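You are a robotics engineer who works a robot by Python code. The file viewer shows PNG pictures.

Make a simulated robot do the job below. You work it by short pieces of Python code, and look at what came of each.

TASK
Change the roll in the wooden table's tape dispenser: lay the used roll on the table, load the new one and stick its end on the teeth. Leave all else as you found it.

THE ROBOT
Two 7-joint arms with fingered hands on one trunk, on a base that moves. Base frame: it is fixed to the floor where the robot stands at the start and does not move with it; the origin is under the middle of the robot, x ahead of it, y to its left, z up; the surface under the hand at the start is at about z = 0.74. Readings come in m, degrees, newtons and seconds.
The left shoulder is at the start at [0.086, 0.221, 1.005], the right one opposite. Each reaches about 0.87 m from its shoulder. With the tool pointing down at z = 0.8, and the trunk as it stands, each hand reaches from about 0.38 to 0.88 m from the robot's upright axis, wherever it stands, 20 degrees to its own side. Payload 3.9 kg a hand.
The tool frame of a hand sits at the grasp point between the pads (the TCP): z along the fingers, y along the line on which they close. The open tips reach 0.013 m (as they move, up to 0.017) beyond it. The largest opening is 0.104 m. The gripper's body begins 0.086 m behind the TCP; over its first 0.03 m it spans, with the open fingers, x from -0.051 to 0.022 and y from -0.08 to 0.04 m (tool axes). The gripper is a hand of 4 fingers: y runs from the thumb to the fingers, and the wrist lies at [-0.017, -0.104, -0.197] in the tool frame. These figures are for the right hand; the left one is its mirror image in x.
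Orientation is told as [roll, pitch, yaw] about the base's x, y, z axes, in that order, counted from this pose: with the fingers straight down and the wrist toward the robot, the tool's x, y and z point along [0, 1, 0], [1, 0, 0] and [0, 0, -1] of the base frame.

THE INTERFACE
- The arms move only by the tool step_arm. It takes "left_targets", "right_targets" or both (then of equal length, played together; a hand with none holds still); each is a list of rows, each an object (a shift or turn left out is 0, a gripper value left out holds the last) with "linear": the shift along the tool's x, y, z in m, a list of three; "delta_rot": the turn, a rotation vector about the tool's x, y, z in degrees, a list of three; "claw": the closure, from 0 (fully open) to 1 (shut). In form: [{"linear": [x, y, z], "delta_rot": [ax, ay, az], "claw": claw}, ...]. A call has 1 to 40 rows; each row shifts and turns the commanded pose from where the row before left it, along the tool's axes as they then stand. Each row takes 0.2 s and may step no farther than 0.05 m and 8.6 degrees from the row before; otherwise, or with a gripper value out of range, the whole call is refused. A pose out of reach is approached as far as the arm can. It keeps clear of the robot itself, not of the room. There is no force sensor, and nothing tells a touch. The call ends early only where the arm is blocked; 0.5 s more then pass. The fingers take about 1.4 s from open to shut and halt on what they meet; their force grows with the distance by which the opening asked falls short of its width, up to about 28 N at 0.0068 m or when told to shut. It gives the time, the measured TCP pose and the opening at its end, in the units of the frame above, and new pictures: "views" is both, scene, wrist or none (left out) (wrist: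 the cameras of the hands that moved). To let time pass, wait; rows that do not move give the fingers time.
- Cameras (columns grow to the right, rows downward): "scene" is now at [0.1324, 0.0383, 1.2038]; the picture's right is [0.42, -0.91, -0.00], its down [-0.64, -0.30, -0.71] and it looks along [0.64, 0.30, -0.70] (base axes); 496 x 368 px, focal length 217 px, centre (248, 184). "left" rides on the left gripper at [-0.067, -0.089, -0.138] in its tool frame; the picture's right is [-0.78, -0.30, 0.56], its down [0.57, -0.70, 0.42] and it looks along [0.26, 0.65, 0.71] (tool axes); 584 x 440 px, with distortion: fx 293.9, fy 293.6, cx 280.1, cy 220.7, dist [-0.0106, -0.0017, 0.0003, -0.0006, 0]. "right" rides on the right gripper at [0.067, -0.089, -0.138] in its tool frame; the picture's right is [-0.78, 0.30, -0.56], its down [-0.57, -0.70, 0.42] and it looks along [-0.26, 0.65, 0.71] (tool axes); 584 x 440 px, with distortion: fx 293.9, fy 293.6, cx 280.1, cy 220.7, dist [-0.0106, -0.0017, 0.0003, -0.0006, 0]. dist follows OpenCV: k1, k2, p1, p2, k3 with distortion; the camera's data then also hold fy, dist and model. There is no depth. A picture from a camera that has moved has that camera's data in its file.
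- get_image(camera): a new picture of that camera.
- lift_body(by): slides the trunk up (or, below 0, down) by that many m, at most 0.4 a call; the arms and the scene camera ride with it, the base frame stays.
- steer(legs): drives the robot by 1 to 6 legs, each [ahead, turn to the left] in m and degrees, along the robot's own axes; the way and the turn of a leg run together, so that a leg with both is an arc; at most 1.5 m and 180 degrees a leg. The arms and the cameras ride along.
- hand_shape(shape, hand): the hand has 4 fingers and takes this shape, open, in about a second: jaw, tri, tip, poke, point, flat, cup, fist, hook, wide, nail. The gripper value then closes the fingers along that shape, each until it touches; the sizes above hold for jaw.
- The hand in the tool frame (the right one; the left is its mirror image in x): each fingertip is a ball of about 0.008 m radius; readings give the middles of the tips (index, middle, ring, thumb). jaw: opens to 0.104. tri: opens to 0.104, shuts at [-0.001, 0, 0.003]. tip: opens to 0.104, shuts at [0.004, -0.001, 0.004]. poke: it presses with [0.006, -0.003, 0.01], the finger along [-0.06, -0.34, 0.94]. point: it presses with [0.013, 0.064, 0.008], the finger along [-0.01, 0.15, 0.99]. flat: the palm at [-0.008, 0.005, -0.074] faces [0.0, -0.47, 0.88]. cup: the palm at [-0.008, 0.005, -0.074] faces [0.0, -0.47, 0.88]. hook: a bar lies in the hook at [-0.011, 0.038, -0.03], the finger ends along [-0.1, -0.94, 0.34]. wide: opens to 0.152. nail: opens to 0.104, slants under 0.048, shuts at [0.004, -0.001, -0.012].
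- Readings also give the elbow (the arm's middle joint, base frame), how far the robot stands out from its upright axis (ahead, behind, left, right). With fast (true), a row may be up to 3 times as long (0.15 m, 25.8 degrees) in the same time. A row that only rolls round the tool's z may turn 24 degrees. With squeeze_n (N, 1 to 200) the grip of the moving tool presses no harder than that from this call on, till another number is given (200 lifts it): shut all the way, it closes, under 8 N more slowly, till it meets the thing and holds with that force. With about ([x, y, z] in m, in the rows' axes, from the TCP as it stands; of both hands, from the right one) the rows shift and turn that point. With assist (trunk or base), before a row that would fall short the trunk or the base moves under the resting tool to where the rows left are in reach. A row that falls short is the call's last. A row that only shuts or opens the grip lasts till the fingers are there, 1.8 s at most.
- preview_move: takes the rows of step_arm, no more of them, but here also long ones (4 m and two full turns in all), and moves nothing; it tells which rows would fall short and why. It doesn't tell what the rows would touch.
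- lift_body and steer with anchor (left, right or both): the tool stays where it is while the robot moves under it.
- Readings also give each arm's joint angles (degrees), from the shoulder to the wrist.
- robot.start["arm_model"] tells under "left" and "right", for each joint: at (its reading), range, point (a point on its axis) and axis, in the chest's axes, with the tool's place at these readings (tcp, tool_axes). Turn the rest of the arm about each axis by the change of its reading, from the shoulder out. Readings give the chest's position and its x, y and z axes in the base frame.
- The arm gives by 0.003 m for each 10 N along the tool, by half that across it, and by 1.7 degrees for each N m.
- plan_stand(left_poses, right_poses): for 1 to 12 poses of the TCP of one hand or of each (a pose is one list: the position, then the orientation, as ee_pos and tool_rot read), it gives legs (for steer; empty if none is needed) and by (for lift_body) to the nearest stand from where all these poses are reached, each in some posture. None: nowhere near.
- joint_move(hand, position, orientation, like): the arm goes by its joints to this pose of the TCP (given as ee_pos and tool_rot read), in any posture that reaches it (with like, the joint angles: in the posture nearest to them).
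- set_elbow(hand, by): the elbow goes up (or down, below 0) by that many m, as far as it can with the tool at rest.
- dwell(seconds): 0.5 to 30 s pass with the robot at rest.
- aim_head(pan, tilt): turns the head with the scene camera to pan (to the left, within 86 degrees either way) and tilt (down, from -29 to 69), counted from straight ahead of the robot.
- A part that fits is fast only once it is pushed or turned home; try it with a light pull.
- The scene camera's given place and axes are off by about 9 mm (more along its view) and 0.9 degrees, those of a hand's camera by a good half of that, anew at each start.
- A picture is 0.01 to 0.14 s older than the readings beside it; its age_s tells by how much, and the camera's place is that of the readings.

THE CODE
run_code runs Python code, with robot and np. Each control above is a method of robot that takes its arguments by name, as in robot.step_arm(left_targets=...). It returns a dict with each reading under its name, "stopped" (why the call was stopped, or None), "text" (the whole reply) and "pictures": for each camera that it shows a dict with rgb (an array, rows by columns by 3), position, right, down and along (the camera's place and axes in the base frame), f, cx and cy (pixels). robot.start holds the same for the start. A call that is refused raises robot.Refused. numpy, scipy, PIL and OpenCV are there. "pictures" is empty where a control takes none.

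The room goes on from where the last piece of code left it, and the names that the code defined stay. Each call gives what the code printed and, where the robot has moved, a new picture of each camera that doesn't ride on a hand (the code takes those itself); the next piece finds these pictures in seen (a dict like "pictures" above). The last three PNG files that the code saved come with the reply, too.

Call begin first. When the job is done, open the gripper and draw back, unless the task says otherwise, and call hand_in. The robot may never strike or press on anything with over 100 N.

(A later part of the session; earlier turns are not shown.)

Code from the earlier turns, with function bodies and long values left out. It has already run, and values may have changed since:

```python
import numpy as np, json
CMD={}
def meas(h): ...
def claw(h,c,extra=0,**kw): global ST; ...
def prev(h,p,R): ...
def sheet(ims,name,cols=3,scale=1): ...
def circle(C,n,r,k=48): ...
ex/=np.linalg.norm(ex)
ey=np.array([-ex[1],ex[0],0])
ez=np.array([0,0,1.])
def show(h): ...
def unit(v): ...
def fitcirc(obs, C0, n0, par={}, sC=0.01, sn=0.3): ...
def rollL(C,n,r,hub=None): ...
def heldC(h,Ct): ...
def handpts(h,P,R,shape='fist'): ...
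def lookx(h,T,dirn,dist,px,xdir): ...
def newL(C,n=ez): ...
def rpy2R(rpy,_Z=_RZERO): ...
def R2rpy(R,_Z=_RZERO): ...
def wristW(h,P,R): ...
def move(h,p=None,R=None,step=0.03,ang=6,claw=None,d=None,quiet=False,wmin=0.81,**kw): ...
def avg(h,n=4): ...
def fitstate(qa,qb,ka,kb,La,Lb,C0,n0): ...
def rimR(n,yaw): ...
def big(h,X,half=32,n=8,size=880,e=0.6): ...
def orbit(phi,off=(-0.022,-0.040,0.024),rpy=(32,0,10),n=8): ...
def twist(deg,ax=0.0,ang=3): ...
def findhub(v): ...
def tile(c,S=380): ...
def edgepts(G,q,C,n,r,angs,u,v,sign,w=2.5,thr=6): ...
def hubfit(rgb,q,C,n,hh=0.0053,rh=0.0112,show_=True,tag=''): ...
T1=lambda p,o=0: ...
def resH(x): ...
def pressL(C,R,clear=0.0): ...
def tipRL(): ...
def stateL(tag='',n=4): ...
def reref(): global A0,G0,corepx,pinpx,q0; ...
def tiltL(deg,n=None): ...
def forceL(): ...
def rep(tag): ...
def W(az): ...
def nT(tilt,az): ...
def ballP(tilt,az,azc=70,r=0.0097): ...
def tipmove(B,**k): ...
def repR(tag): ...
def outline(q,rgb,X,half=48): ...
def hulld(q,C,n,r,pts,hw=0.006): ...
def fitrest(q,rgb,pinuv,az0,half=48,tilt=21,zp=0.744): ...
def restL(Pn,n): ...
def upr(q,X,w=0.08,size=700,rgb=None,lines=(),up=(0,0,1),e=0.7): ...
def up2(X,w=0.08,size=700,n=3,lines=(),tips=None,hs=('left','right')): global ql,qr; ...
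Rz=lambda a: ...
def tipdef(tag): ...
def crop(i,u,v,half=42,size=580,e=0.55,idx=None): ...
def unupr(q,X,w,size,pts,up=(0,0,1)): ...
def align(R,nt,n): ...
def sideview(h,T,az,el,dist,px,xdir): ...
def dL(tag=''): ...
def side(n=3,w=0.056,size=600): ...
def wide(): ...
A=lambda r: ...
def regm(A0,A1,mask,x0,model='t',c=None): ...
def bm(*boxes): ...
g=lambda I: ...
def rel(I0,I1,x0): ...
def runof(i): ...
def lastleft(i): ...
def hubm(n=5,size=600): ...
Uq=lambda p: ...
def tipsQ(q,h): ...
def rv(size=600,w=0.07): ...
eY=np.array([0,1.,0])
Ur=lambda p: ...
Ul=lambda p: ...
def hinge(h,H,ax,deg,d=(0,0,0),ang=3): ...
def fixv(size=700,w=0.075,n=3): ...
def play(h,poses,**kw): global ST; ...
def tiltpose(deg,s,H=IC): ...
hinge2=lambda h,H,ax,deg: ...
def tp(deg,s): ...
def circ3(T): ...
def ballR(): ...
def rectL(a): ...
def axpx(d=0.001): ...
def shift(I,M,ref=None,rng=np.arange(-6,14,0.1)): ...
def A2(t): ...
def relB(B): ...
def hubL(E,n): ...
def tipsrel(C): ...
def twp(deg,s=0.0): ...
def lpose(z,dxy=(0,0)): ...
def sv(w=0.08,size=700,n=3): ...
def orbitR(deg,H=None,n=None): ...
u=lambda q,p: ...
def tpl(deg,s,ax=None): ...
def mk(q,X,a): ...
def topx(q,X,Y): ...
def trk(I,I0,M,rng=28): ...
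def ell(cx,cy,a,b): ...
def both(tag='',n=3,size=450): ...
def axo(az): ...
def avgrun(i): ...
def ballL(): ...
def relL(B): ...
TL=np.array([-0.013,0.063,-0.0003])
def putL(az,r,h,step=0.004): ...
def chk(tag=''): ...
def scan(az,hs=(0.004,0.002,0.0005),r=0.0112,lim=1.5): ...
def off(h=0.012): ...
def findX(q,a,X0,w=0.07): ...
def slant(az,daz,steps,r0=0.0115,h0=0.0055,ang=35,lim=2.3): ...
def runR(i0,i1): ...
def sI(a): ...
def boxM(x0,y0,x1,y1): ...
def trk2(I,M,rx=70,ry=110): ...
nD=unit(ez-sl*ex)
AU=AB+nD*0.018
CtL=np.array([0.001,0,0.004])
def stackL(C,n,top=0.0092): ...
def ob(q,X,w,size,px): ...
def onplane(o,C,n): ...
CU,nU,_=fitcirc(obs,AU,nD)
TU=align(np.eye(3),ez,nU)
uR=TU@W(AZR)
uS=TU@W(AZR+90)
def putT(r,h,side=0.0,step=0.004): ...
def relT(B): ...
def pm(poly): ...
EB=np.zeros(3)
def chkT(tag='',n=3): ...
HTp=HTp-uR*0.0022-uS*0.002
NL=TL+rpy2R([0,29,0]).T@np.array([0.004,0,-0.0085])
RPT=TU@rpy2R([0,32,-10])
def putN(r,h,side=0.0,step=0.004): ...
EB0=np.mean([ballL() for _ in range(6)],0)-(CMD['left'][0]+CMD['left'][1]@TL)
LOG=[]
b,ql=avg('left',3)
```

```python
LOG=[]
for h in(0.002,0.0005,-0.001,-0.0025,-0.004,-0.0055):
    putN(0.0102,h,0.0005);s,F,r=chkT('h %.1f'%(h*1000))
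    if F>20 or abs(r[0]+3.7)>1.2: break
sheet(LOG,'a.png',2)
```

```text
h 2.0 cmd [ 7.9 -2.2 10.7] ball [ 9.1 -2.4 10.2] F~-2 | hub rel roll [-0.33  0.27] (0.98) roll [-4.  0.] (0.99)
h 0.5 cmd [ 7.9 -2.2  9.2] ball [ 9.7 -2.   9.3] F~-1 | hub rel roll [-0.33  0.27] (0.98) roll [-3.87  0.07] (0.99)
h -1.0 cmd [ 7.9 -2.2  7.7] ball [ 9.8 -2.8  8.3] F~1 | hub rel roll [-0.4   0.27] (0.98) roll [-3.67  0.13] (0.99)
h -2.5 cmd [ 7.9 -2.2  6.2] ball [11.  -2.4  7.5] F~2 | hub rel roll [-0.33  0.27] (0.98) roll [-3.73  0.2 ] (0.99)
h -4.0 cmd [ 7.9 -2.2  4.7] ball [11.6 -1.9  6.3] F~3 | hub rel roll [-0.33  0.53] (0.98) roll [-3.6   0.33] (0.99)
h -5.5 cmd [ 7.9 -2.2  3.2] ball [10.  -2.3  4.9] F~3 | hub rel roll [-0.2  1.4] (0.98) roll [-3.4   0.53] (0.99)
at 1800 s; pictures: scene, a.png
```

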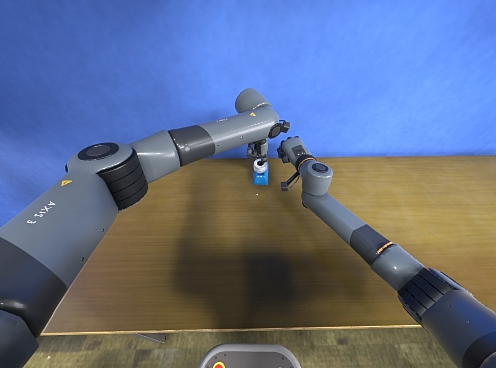

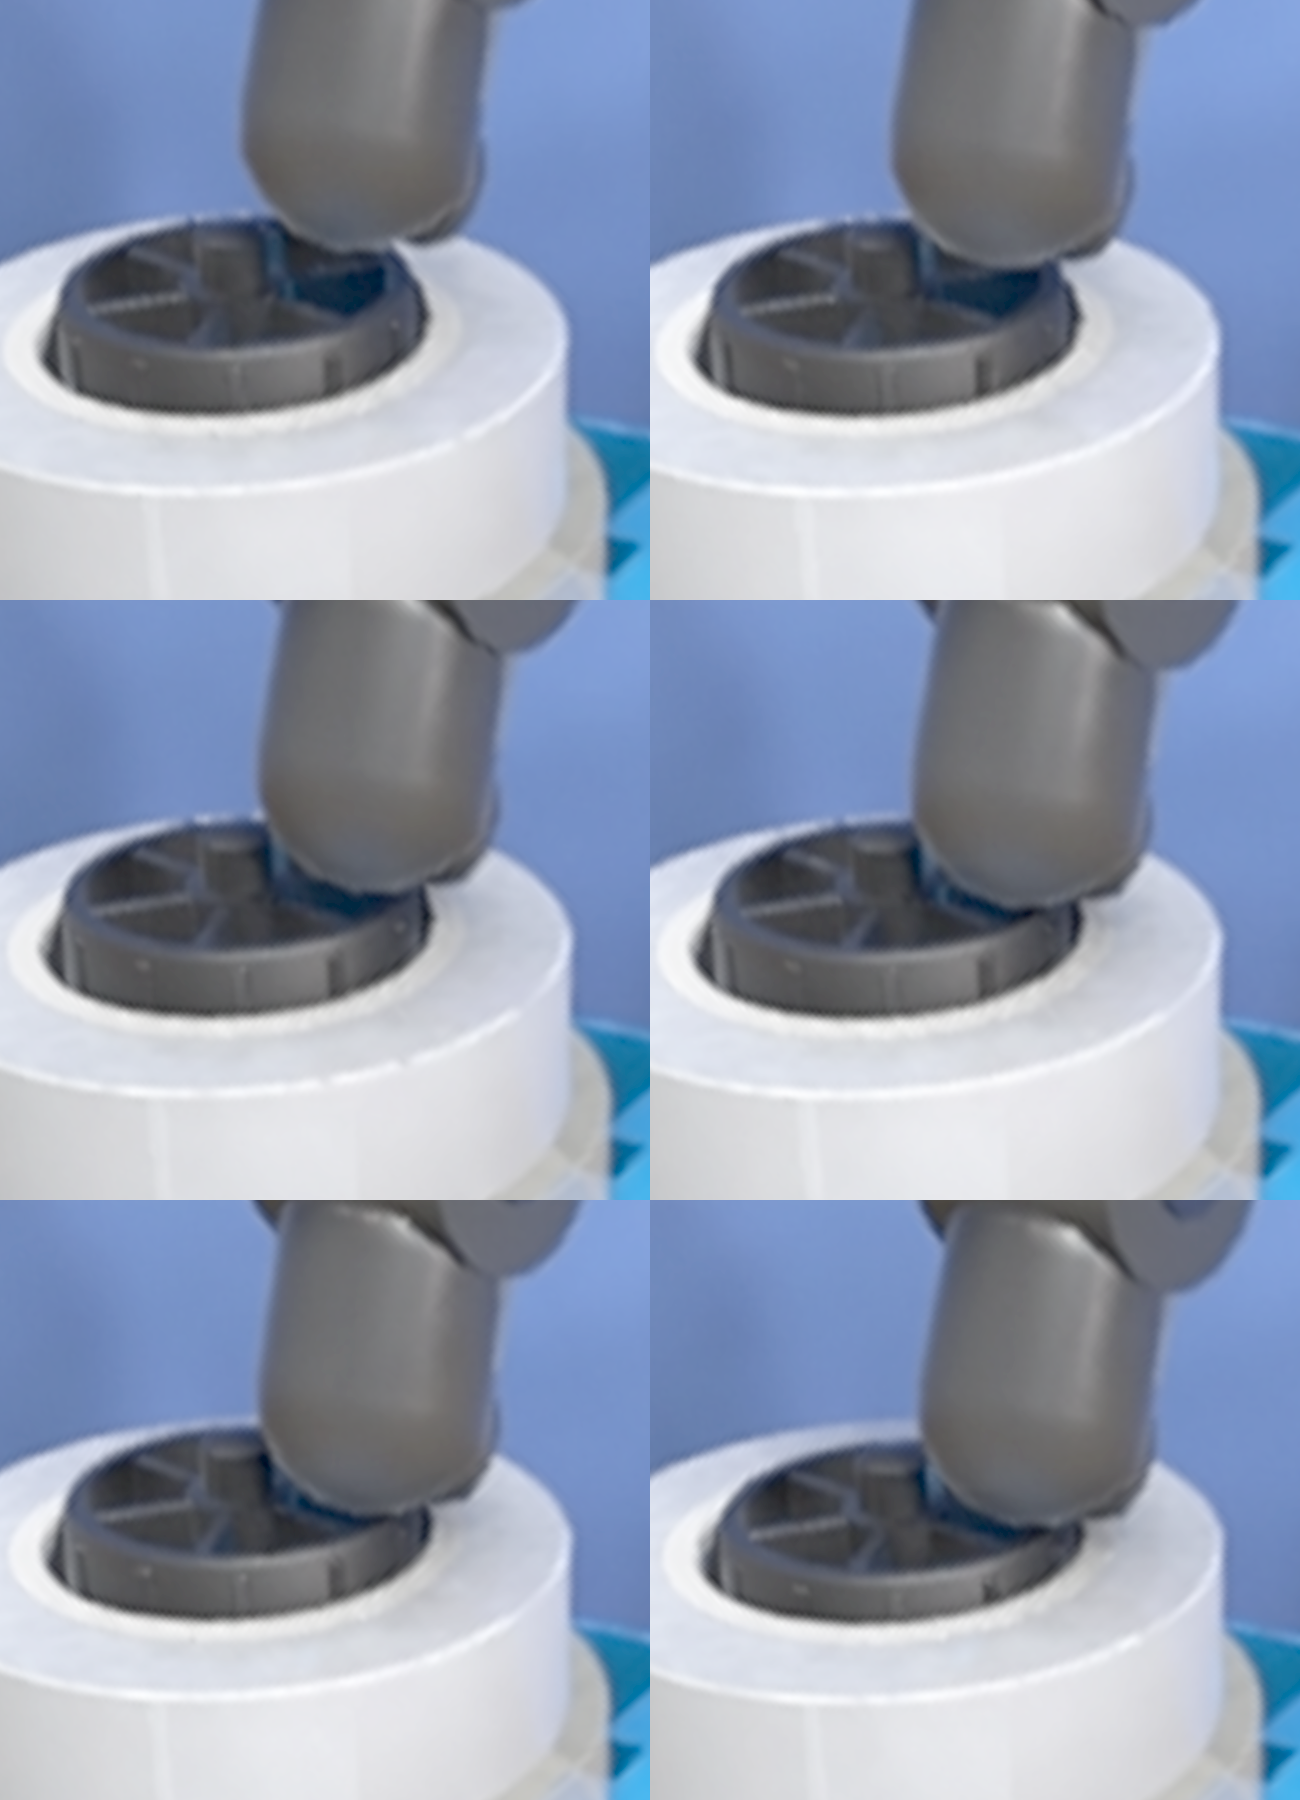

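```python
LOG=[]
for h in(-0.0068,-0.0081,-0.0094,-0.0107):
    putN(0.0098,h,0.0005);s,F,r=chkT('h %.1f'%(h*1000))
    if F>12 or abs(r[0]+3.5)>1.5: break
sheet(LOG,'a.png',2)
```

```text
h -6.8 cmd [ 7.5 -2.2  1.9] ball [ 9.  -2.4  4.5] F~5 | hub rel roll [-0.47  2.2 ] (0.88) roll [-3.4  0.6] (0.99)
h -8.1 cmd [ 7.5 -2.2  0.6] ball [ 9.1 -1.9  2.8] F~4 | hub rel roll [6.27 2.87] (0.74) roll [-3.47  0.47] (0.99)
h -9.4 cmd [ 7.5 -2.2 -0.7] ball [10.6 -2.3  3.3] F~9 | hub rel roll [-1.4  4.8] (0.78) roll [-3.27  0.53] (0.99)
h -10.7 cmd [ 7.5 -2.2 -2. ] ball [10.5 -1.9  3.9] F~13 | hub rel roll [-0.87  4.87] (0.80) roll [-3.27  0.33] (0.98)
at 1802 s; pictures: scene, a.png
```

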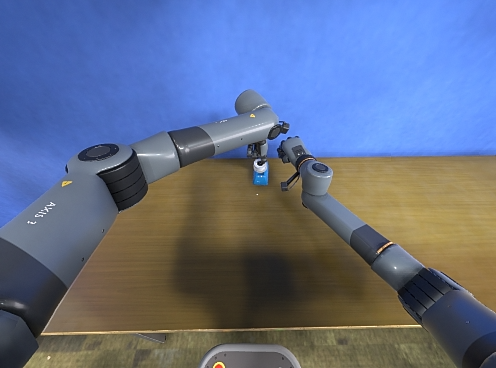

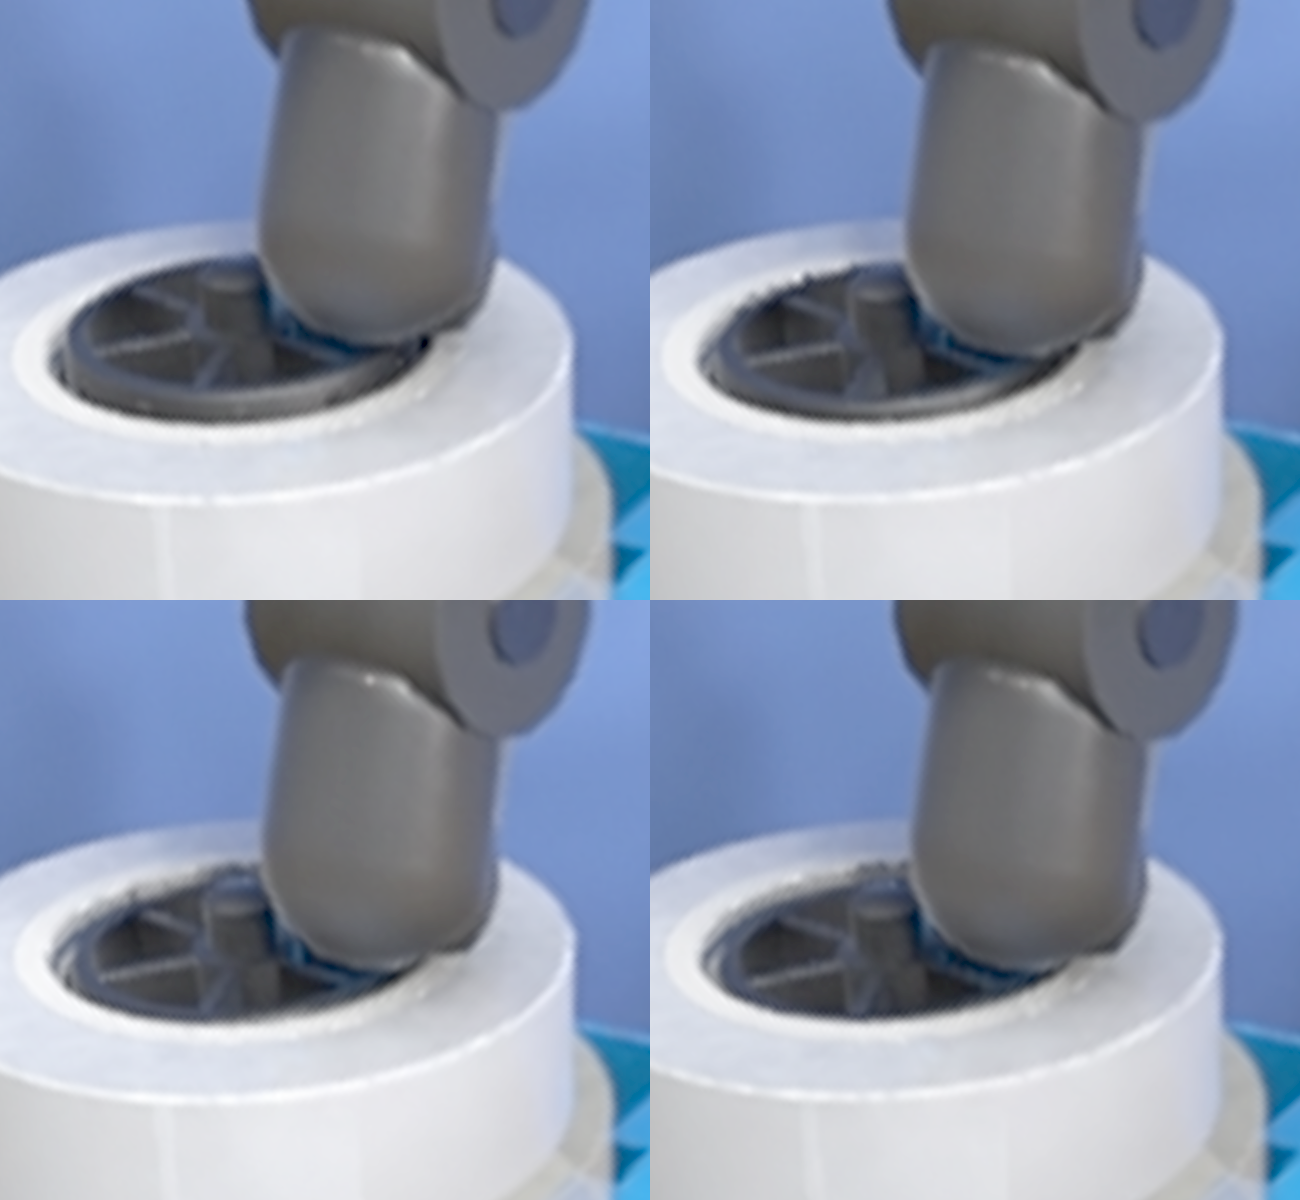

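```python
putN(0.0098,0.004,0.0005,step=0.004)
move('left',d=nD*0.02,step=0.01,quiet=True)
a,qr=avg('right',5)
XA=HTp-nU*0.003
Pv,Rv=lookx('left',XA,-unit(nD+0.12*(-ex)),0.13,(330,300),-ey*-1)
print(Pv,R2rpy(Rv),handpts('left',Pv,Rv,'jaw').min(0),handpts('left',Pv,Rv,'jaw').max(0),wristW('left',Pv,Rv))
sheet([upr(qr,XA-nU*0.01,0.08,900,a,e=0.55)],'a.png',1)
```

```text
[ 0.8727 -0.0208  0.7722] [-15.7787  10.167   -9.8752] [ 0.7999 -0.0607  0.732 ] [0.9791 0.0704 0.9132] [0.8161 0.06   0.9726]
at 1804 s; pictures: scene, a.png
```

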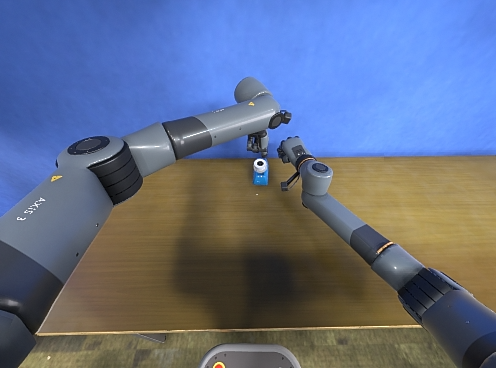

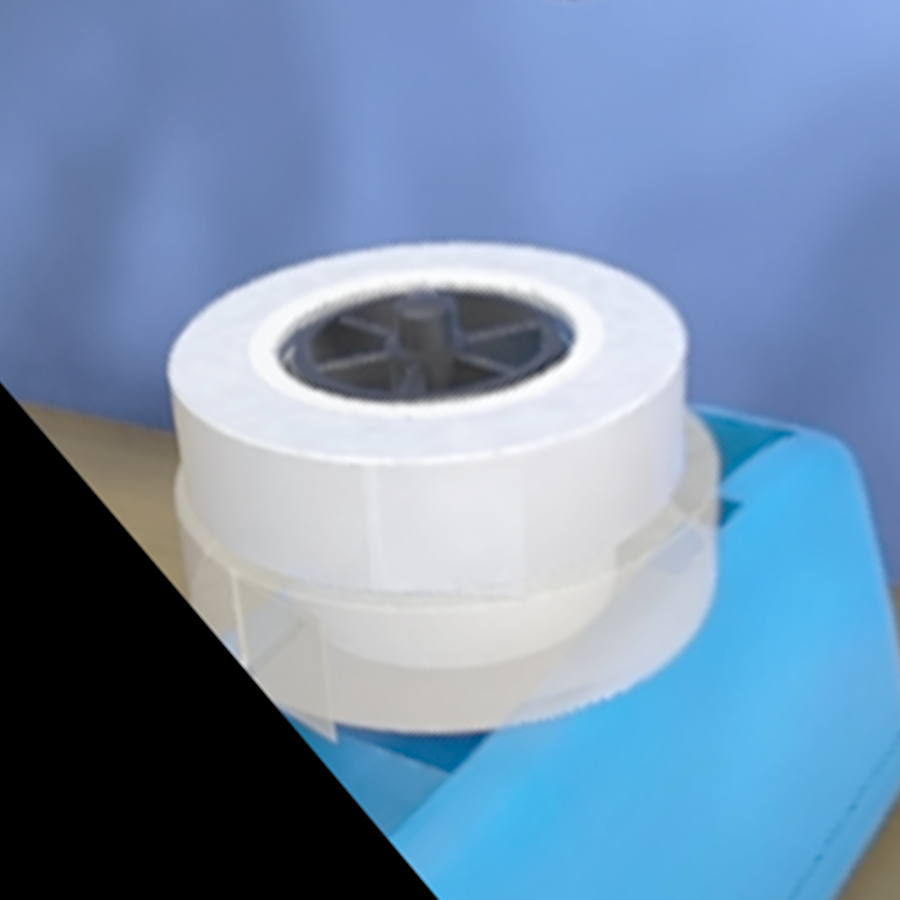

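```python
XV=XA-nU*0.01
pts=[(168,370),(200,420),(280,452),(380,462),(480,455),(580,430),(660,385),(688,335),(660,292),(580,258),(470,243),(340,255),(240,290),(185,335)]
obs=[(qr,unupr(qr,XV,0.08,900,pts),0.006,0.0223)]
move('left',d=nD*0.01,quiet=True)
ST=robot.hand_shape(shape='tri',hand='left');claw('left',0.42)
CU2=CU-uR*0.0036-uS*0.001
for yaw in(15,31):
    Rg=TU@rpy2R([0,0,yaw]);prev('left',CU2-Rg@CtL,Rg)
Rg=TU@rpy2R([0,0,25])
move('left',CU2-Rg@CtL+nU*0.045,Rg,quiet=True);show('left')
b,ql=avg('left',4)
sheet([upr(ql,CU2,0.08,800,b,rollL(CU2,nU,0.0223),e=0.55),upr(qr,CU2,0.08,800,a,rollL(CU2,nU,0.0223),e=0.55)],'a.png',2)
```

```text
left gap 0.061 tips [[-0.0102, 0.0389, 0.0039], [0.0117, 0.0375, 0.0044], [0.03, -0.0072, -0.0537], [0.0, -0.0379, 0.0036]] None
every row is in reach
left fingertips at the last pose, as now bent (base frame): [[0.878, -0.038, 0.811], [0.873, -0.018, 0.81], [0.817, -0.01, 0.861], [0.802, -0.049, 0.802]]
every row is in reach
left fingertips at the last pose, as now bent (base frame): [[0.877, -0.027, 0.81], [0.866, -0.009, 0.808], [0.81, -0.015, 0.86], [0.806, -0.058, 0.803]]
left pos [ 0.8324 -0.0378  0.8536] rpy [-4.4 -5.8 25. ] gap 0.0607 err mm [ 1.2 -1.1 -0.4] deg 0.27 q [74.3, 18.6, -81.4, 69.2, 35.2, -76.9, 102.8] elbow [0.4997, 0.2184, 1.0841] chest z 1.1458
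at 1809 s; pictures: scene, a.png
```

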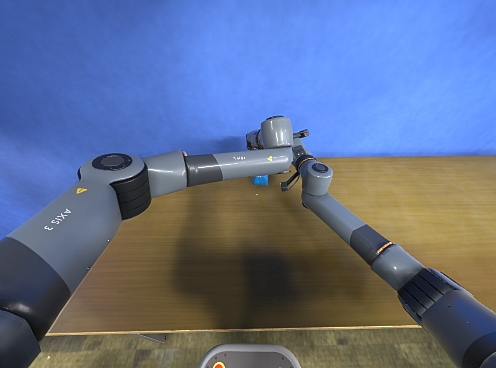

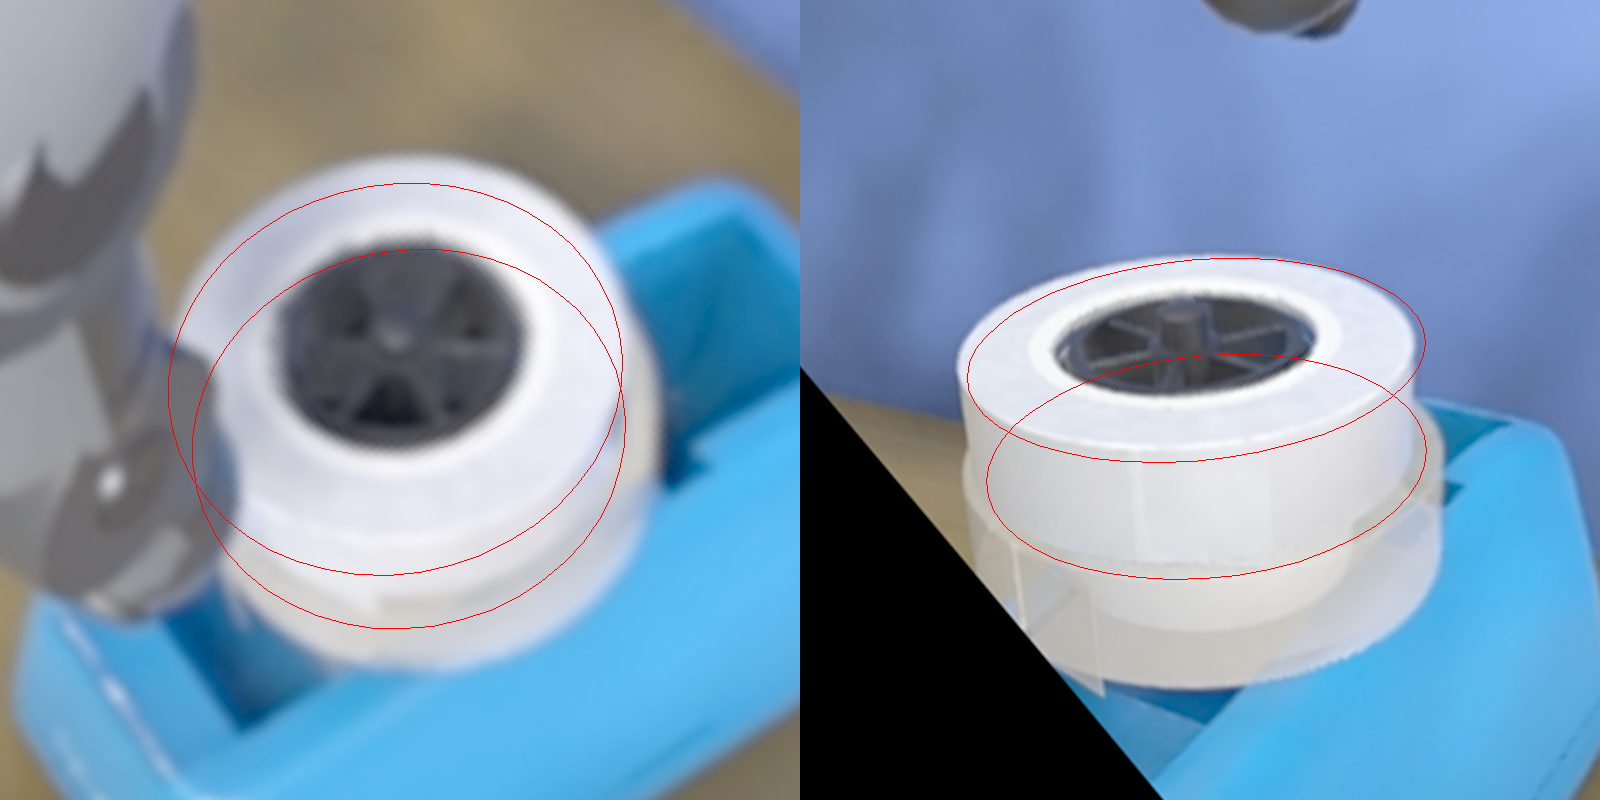

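```python
ptl=[(410,153),(500,175),(570,225),(615,300),(620,400),(560,485),(470,530),(380,538),(290,515),(178,310),(230,225),(310,172)]
CU3,nU3,_=fitcirc(obs+[(ql,unupr(ql,CU2,0.08,800,ptl),0.006,0.0223)],CU2,nU);print(np.round((CU3-CU2)*1000,1),np.round((CU3-AU)*1000,1))
move('right',d=[0,-0.025,0],quiet=True)
TU=align(np.eye(3),ez,nU3);nU=nU3
Rg=TU@rpy2R([0,0,3]);EL=np.array([0.001,-0.001,0])
move('left',CU3-Rg@CtL+nU*0.045-EL,Rg,quiet=True)
move('left',CU3-Rg@CtL+nU*0.012-EL,Rg,step=0.012,quiet=True);show('left')
sheet(up2(CU3,0.1,800,lines=rollL(CU3,nU,0.0223),tips=('left',(0,1,3))),'a.png',2)
```

```text
C [ 0.8393 -0.0344  0.8049] n [-0.1112  0.0112  0.9937] {} rms px 0.67 sd mm [0.3 0.2 0.1] deg [0.3 0.2]
[ 2.4  2.8 -0.5] [-1.1  4.1 -0.9]
left pos [ 0.8388 -0.0351  0.8215] rpy [-1.1 -6.1  3. ] gap 0.0607 err mm [ 2.2 -0.9  0.7] deg 0.28 q [72.6, 23.6, -86.0, 71.2, 34.5, -59.3, 87.0] elbow [0.4963, 0.2452, 1.0814] chest z 1.1465
at 1812 s; pictures: scene, a.png
```

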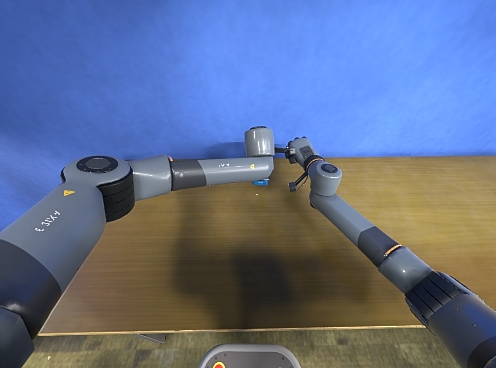

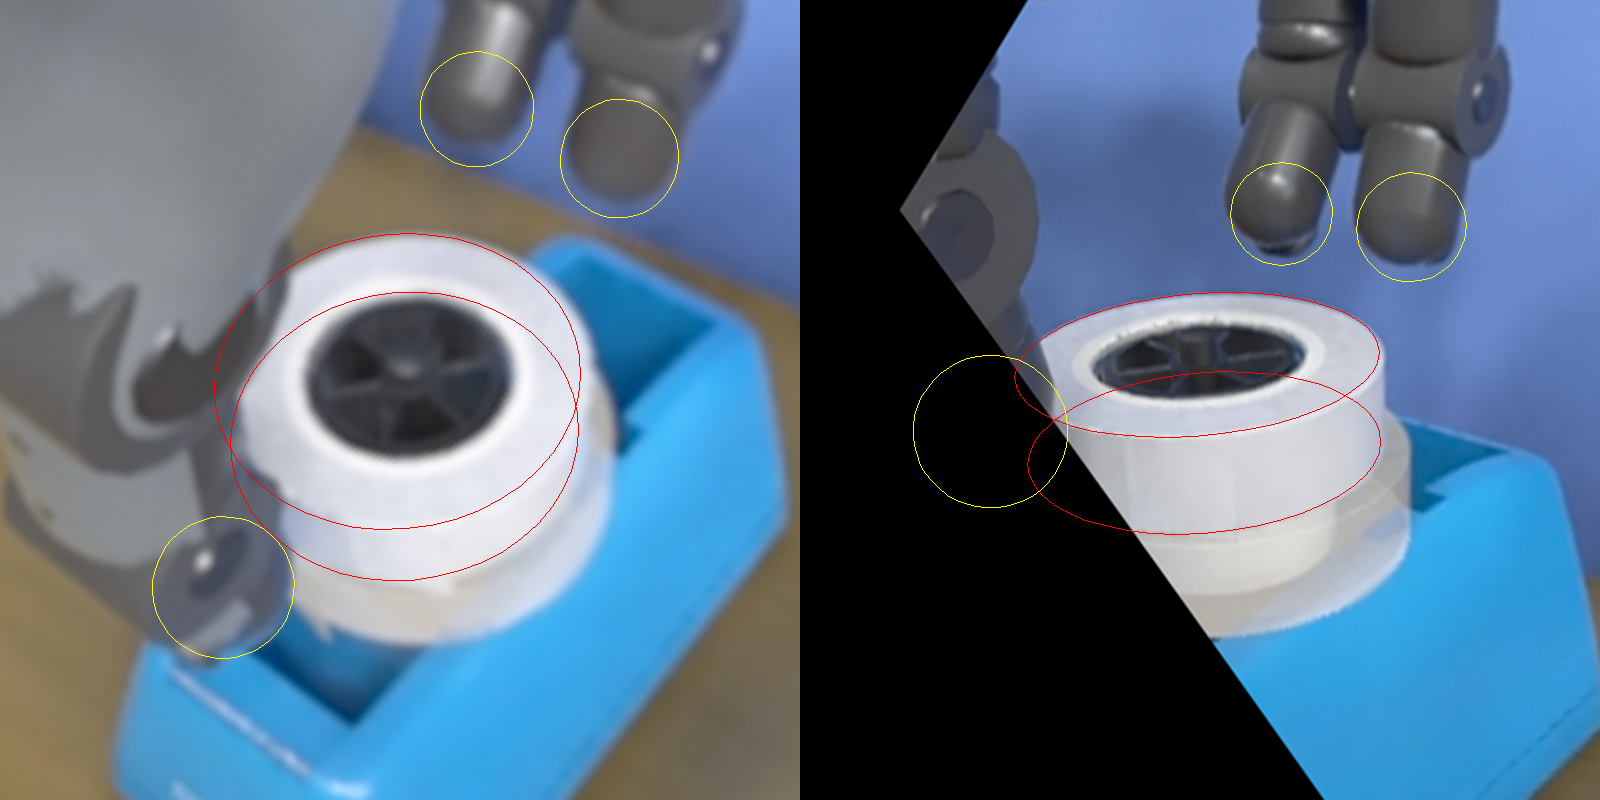

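```python
move('left',CU3-Rg@CtL+nU*0.0003-EL,Rg,step=0.006,quiet=True);show('left')
claw('left',0.53);claw('left',1.0,extra=2,squeeze_n=12);print(tipRL())
C=heldC('left',CtL);ims=up2(C,0.1,700,lines=rollL(C,nU,0.0223))
move('left',d=nU*0.012,step=0.004,quiet=True);show('left')
C=heldC('left',CtL);ims+=up2(C,0.1,700,lines=rollL(C,nU,0.0223)+[(circle(C+nU*o,nU,0.0242),'lime') for o in(-0.006,-0.018)])
sheet(ims,'a.png',2)
```

```text
left pos [ 0.8388 -0.0358  0.8091] rpy [-1.1 -6.1  3. ] gap 0.0607 err mm [ 0.9 -1.5 -0.1] deg 0.28 q [71.6, 22.5, -86.4, 69.4, 33.5, -58.1, 87.4] elbow [0.4979, 0.2397, 1.0733] chest z 1.1465 
left gap 0.0475 tips [[-0.0094, 0.032, 0.0041], [0.0117, 0.0319, 0.0044], [0.03, -0.0072, -0.0537], [-0.0002, -0.0315, 0.0037]] None
left gap 0.0354 tips [[-0.0091, 0.0262, 0.0037], [0.0112, 0.0266, 0.0042], [0.03, -0.0061, -0.0612], [0.0001, -0.0275, 0.0028]] None
27.9
left pos [ 0.8388 -0.0353  0.8216] rpy [-0.9 -6.2  3. ] gap 0.0355 err mm [ 2.2 -1.1  0.5] deg 0.17 q [72.2, 23.6, -85.6, 71.3, 34.0, -59.5, 87.0] elbow [0.499, 0.2458, 1.0784] chest z 1.1465
at 1817 s; pictures: scene, a.png
```

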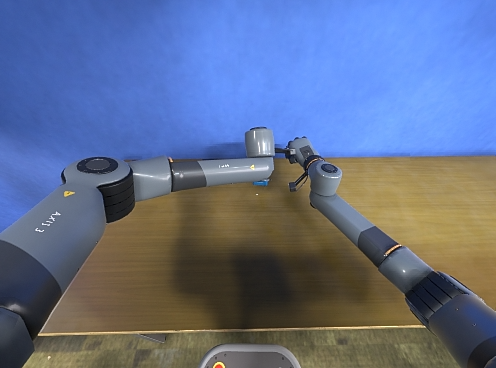

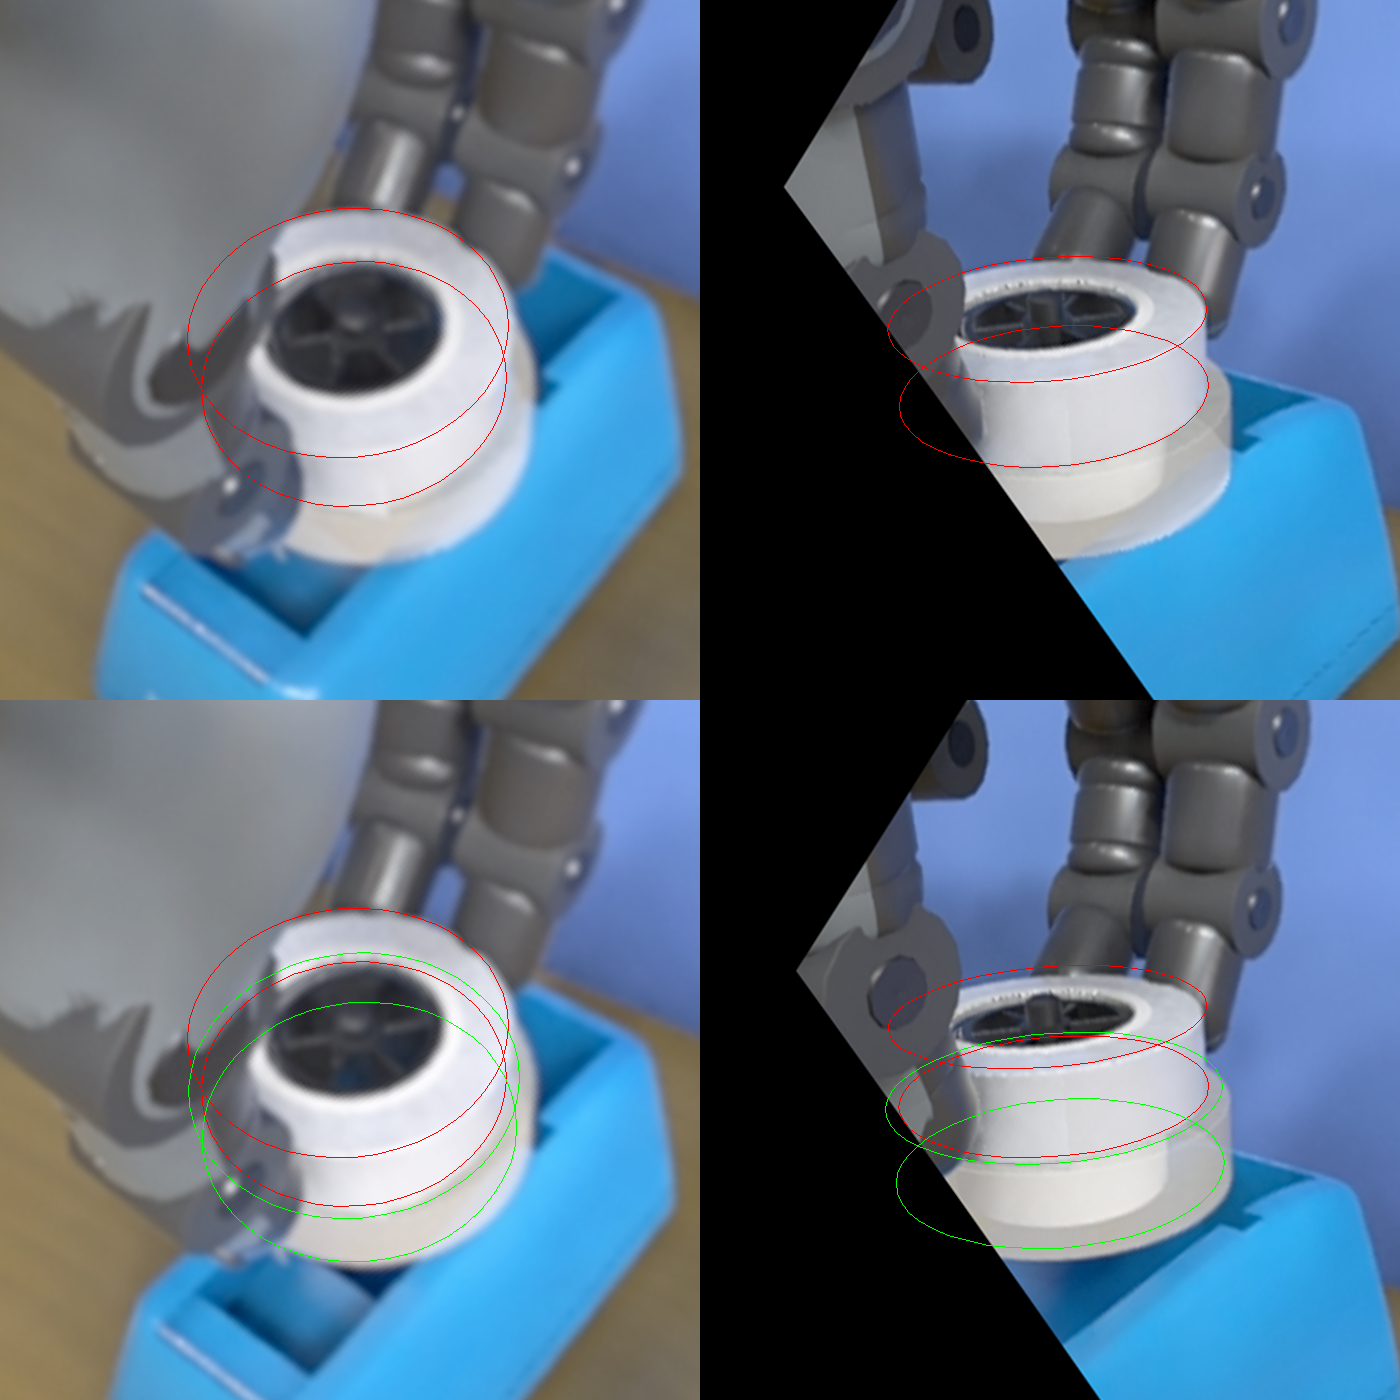

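```python
move('left',d=[0,0,0.02],step=0.01,quiet=True)
move('right',d=[-0.04,-0.12,0.06],quiet=True)
ST=robot.joint_move(hand='right',position=[0.70,-0.24,0.94],orientation=[90,45,0],like=[55,60,-85,115,40,-50,45]);CMD['right']=(np.array([0.70,-0.24,0.94]),rpy2R([90,45,0]));show('right')
ST=robot.hand_shape(shape='tri',hand='right');claw('right',0.34)
move('left',[0.74,-0.04,0.86],[0,0,-10],step=0.015,ang=4,quiet=True);show('left')
prev('left',[0.69,-0.05,0.90],[-45,-20,-12]);
```

```text
right pos [ 0.6981 -0.2402  0.941 ] rpy [89.9 45.  -0.4] gap 0.0 err mm [-1.9 -0.2  1. ] deg 0.34 q [8.2, 58.9, -4.5, 102.8, 111.3, -57.2, 71.5] elbow [0.2608, -0.4653, 1.0017] chest z 1.1475 
right gap 0.0689 tips [[0.0108, 0.0412, 0.0039], [-0.0104, 0.0425, 0.0045], [-0.0295, -0.0077, -0.054], [-0.0003, -0.0421, 0.0035]] None
left pos [ 0.7413 -0.0411  0.8616] rpy [  0.1   0.  -10. ] gap 0.0364 err mm [ 1.3 -1.1  1.6] deg 0.1 q [73.5, 36.9, -83.3, 98.8, 40.9, -65.8, 80.0] elbow [0.4908, 0.3062, 1.1053] chest z 1.1446 
every row is in reach
left fingertips at the last pose, as now bent (base frame): [[0.712, -0.065, 0.913], [0.72, -0.052, 0.899], [0.693, 0.017, 0.921], [0.666, -0.047, 0.888]]
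at 1827 s; pictures: scene
```

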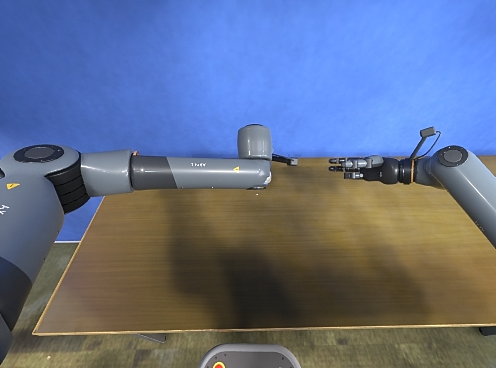

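```python
move('left',[0.69,-0.07,0.875],[-22,-10,-12],step=0.015,ang=4,quiet=True);show('left')
move('left',[0.67,-0.08,0.89],[-45,-20,-12],step=0.015,ang=4,quiet=True);show('left')
move('left',[0.685,-0.063,0.915],[-67,-33,-6],step=0.015,ang=4,quiet=True);show('left')
move('left',[0.70,-0.047,0.94],[-90,-45,0],step=0.015,ang=4,quiet=True);show('left')
move('right',[0.70,-0.12,0.94],[90,45,0],quiet=True);show('right')
C=heldC('left',CtL);print(C,eY)
Cn=C-eY*0.012
sheet(up2(Cn,0.09,800,lines=rollL(C,eY,0.0223)+newL(Cn,-eY)),'a.png',2)
```

```text
left pos [ 0.6905 -0.0693  0.8754] rpy [-21.8  -9.9 -12.2] gap 0.0364 err mm [0.5 0.7 0.4] deg 0.28 q [58.5, 45.9, -78.1, 112.6, 19.4, -48.8, 94.9] elbow [0.4505, 0.3667, 1.0614] chest z 1.1466 
left pos [ 0.6718 -0.0803  0.8909] rpy [-45.2 -20.1 -12. ] gap 0.0364 err mm [ 1.8 -0.3  0.9] deg 0.22 q [35.6, 45.0, -64.6, 109.8, -4.0, -21.5, 103.6] elbow [0.3748, 0.3891, 0.9848] chest z 1.1482 
left pos [ 0.6865 -0.0639  0.9154] rpy [-67.1 -32.8  -6. ] gap 0.0364 err mm [ 1.5 -0.9  0.4] deg 0.22 q [17.1, 30.4, -45.0, 97.3, -11.8, 9.1, 96.2] elbow [0.3124, 0.3466, 0.9062] chest z 1.1482 
left pos [ 0.7021 -0.0479  0.9409] rpy [-90.  -45.2   0. ] gap 0.0368 err mm [ 2.1 -0.9  0.9] deg 0.2 q [20.8, 21.1, -40.1, 77.7, -5.2, 42.1, 90.1] elbow [0.3281, 0.3002, 0.8991] chest z 1.1471 
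right pos [ 0.6992 -0.1195  0.9393] rpy [89.9 45.1 -0.2] gap 0.0693 err mm [-0.8  0.5 -0.7] deg 0.18 q [14.3, 56.1, -19.3, 114.3, 94.5, -43.9, 89.5] elbow [0.2872, -0.4533, 0.9907] chest z 1.1471 
[ 0.7026 -0.052   0.9404] [0. 1. 0.]
at 1835 s; pictures: scene, a.png
```

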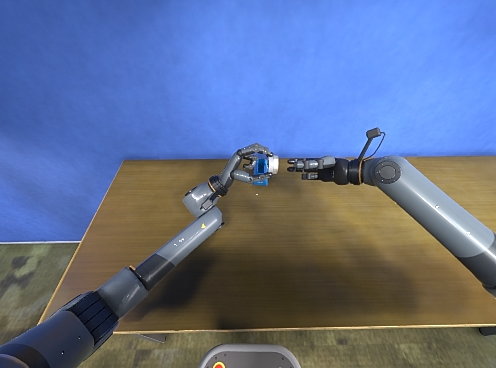

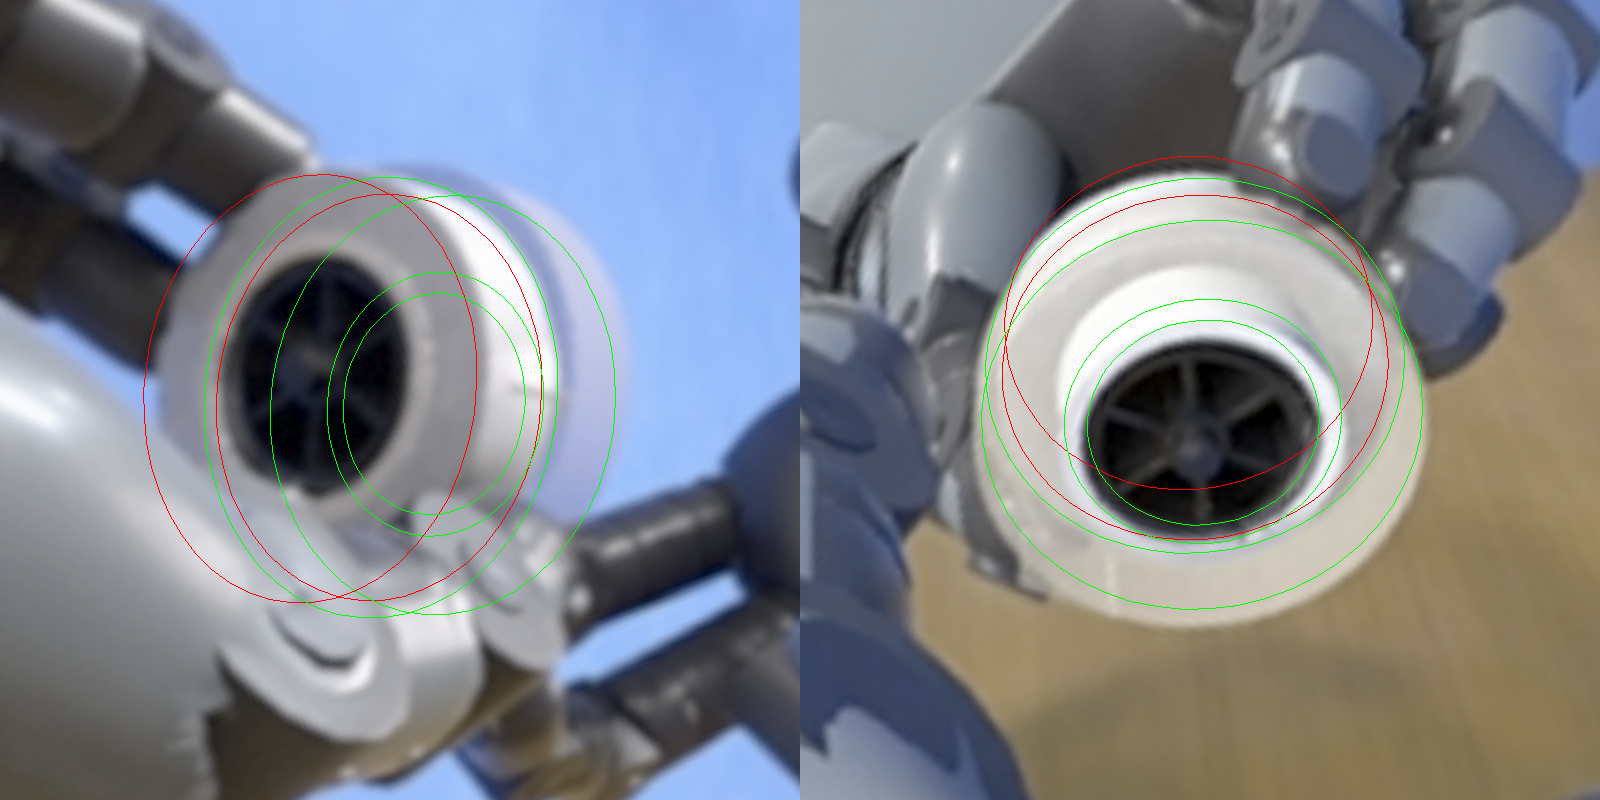

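```python
uv=unupr(qr,Cn,0.09,800,[(282,440),(295,385),(340,338),(410,320),(480,335),(530,380),(546,430),(530,490),(480,538),(410,555),(345,538),(298,495)])
uo=unupr(qr,Cn,0.09,800,[(178,450),(200,520),(330,618),(400,628),(470,616),(550,570),(605,505),(628,430)])
CN,nN,_=fitcirc([(qr,uv,0.006,0.01525),(qr,uo,0.006,0.0242)],Cn+[0.0014,-0.0022,-0.0015],-eY,sC=0.002,sn=0.1)
print(np.round((CN-Cn)*1000,1))
CtR=np.array([-0.001,0,0.004]);RF=rpy2R([90,45,0])
ER=meas('right')[0]-CMD['right'][0];print(ER)
Tn=np.array([CN[0],Cn[1]-0.002,CN[2]])
move('right',Tn-RF@CtR-eY*0.018,RF,step=0.015,quiet=True);show('right')
sheet(up2(Cn,0.11,800,lines=newL(heldC('right',CtR)+eY*0.018,-eY),tips=('right',(0,1,3))),'a.png',2)
```

```text
C [ 0.7029 -0.0653  0.9388] n [ 0.0398 -0.999  -0.0208] {} rms px 0.88 sd mm [0.2 1.4 0.9] deg [1.3 1.2]
[ 0.3 -1.3 -1.6]
[-0.0008  0.0005 -0.0007]
right pos [ 0.704  -0.088   0.9394] rpy [89.8 45.  -0.3] gap 0.0693 err mm [ 0.4 -0.  -0.1] deg 0.21 q [17.5, 53.6, -24.0, 114.5, 88.3, -42.0, 94.6] elbow [0.3016, -0.4437, 0.9845] chest z 1.1466
at 1836 s; pictures: scene, a.png
```

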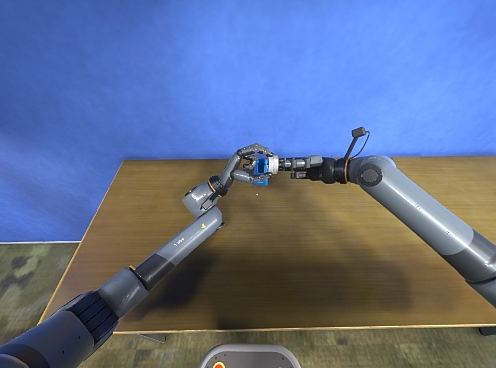

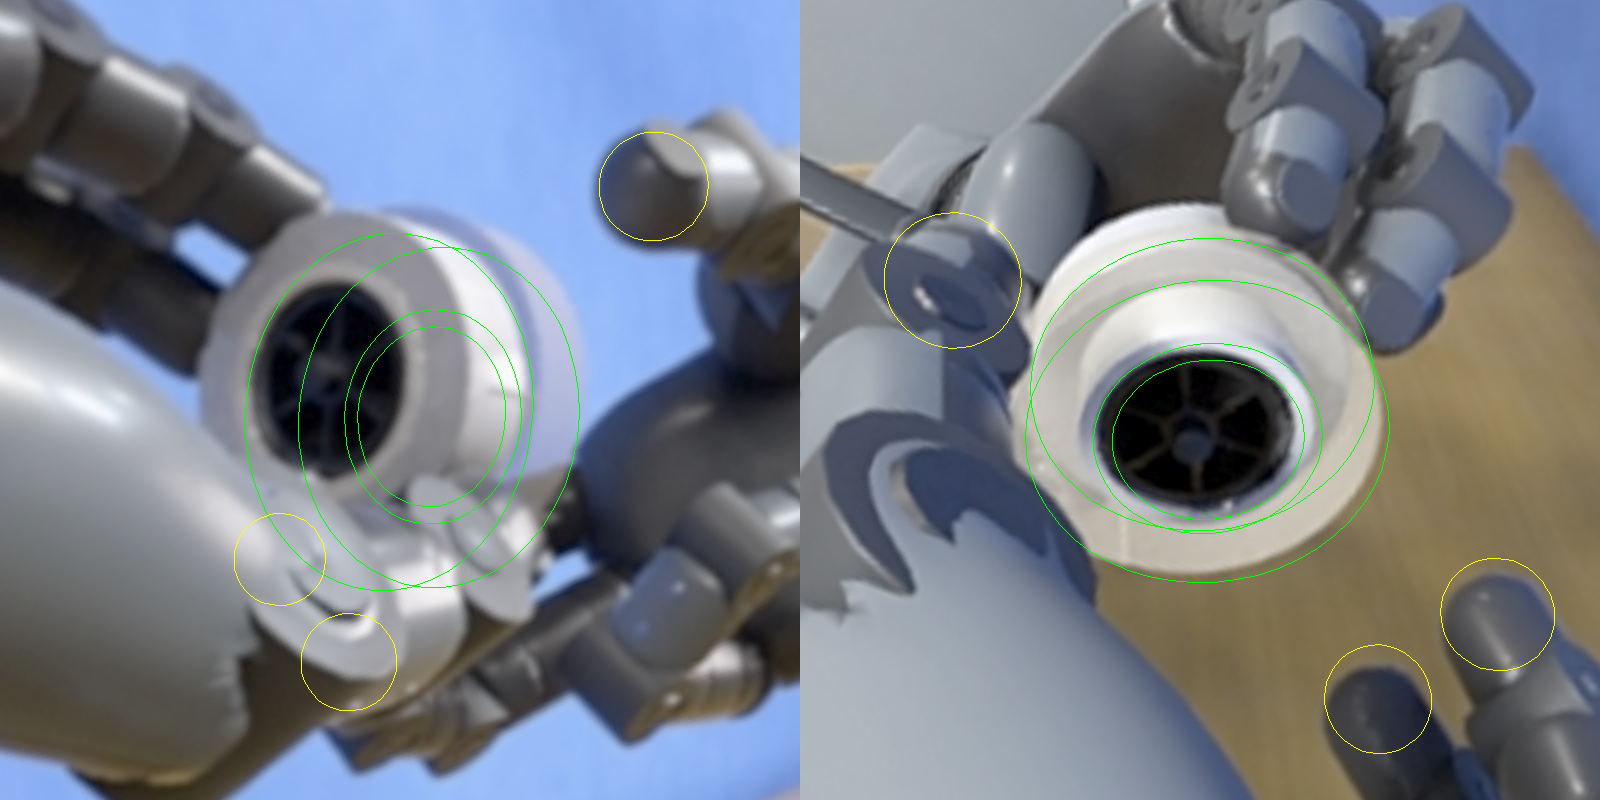

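```python
Tn=Tn+[-0.0012,0.0003,0.0012]
move('right',Tn-RF@CtR,RF,step=0.008,quiet=True);show('right')
claw('right',0.46)
sheet(up2(Cn,0.1,800,lines=newL(heldC('right',CtR),-eY),tips=('right',(0,1,3))),'a.png',2)
```

```text
right pos [ 0.7026 -0.0698  0.9412] rpy [89.9 45.2 -0.4] gap 0.0693 err mm [ 0.2 -0.1  0.5] deg 0.39 q [18.7, 52.4, -26.3, 115.8, 84.0, -40.9, 98.8] elbow [0.3101, -0.4379, 0.9829] chest z 1.1466 
right gap 0.053 tips [[0.0102, 0.0356, 0.004], [-0.0105, 0.0338, 0.004], [-0.03, -0.007, -0.0549], [0.0003, -0.0349, 0.0028]] None
at 1838 s; pictures: scene, a.png
```

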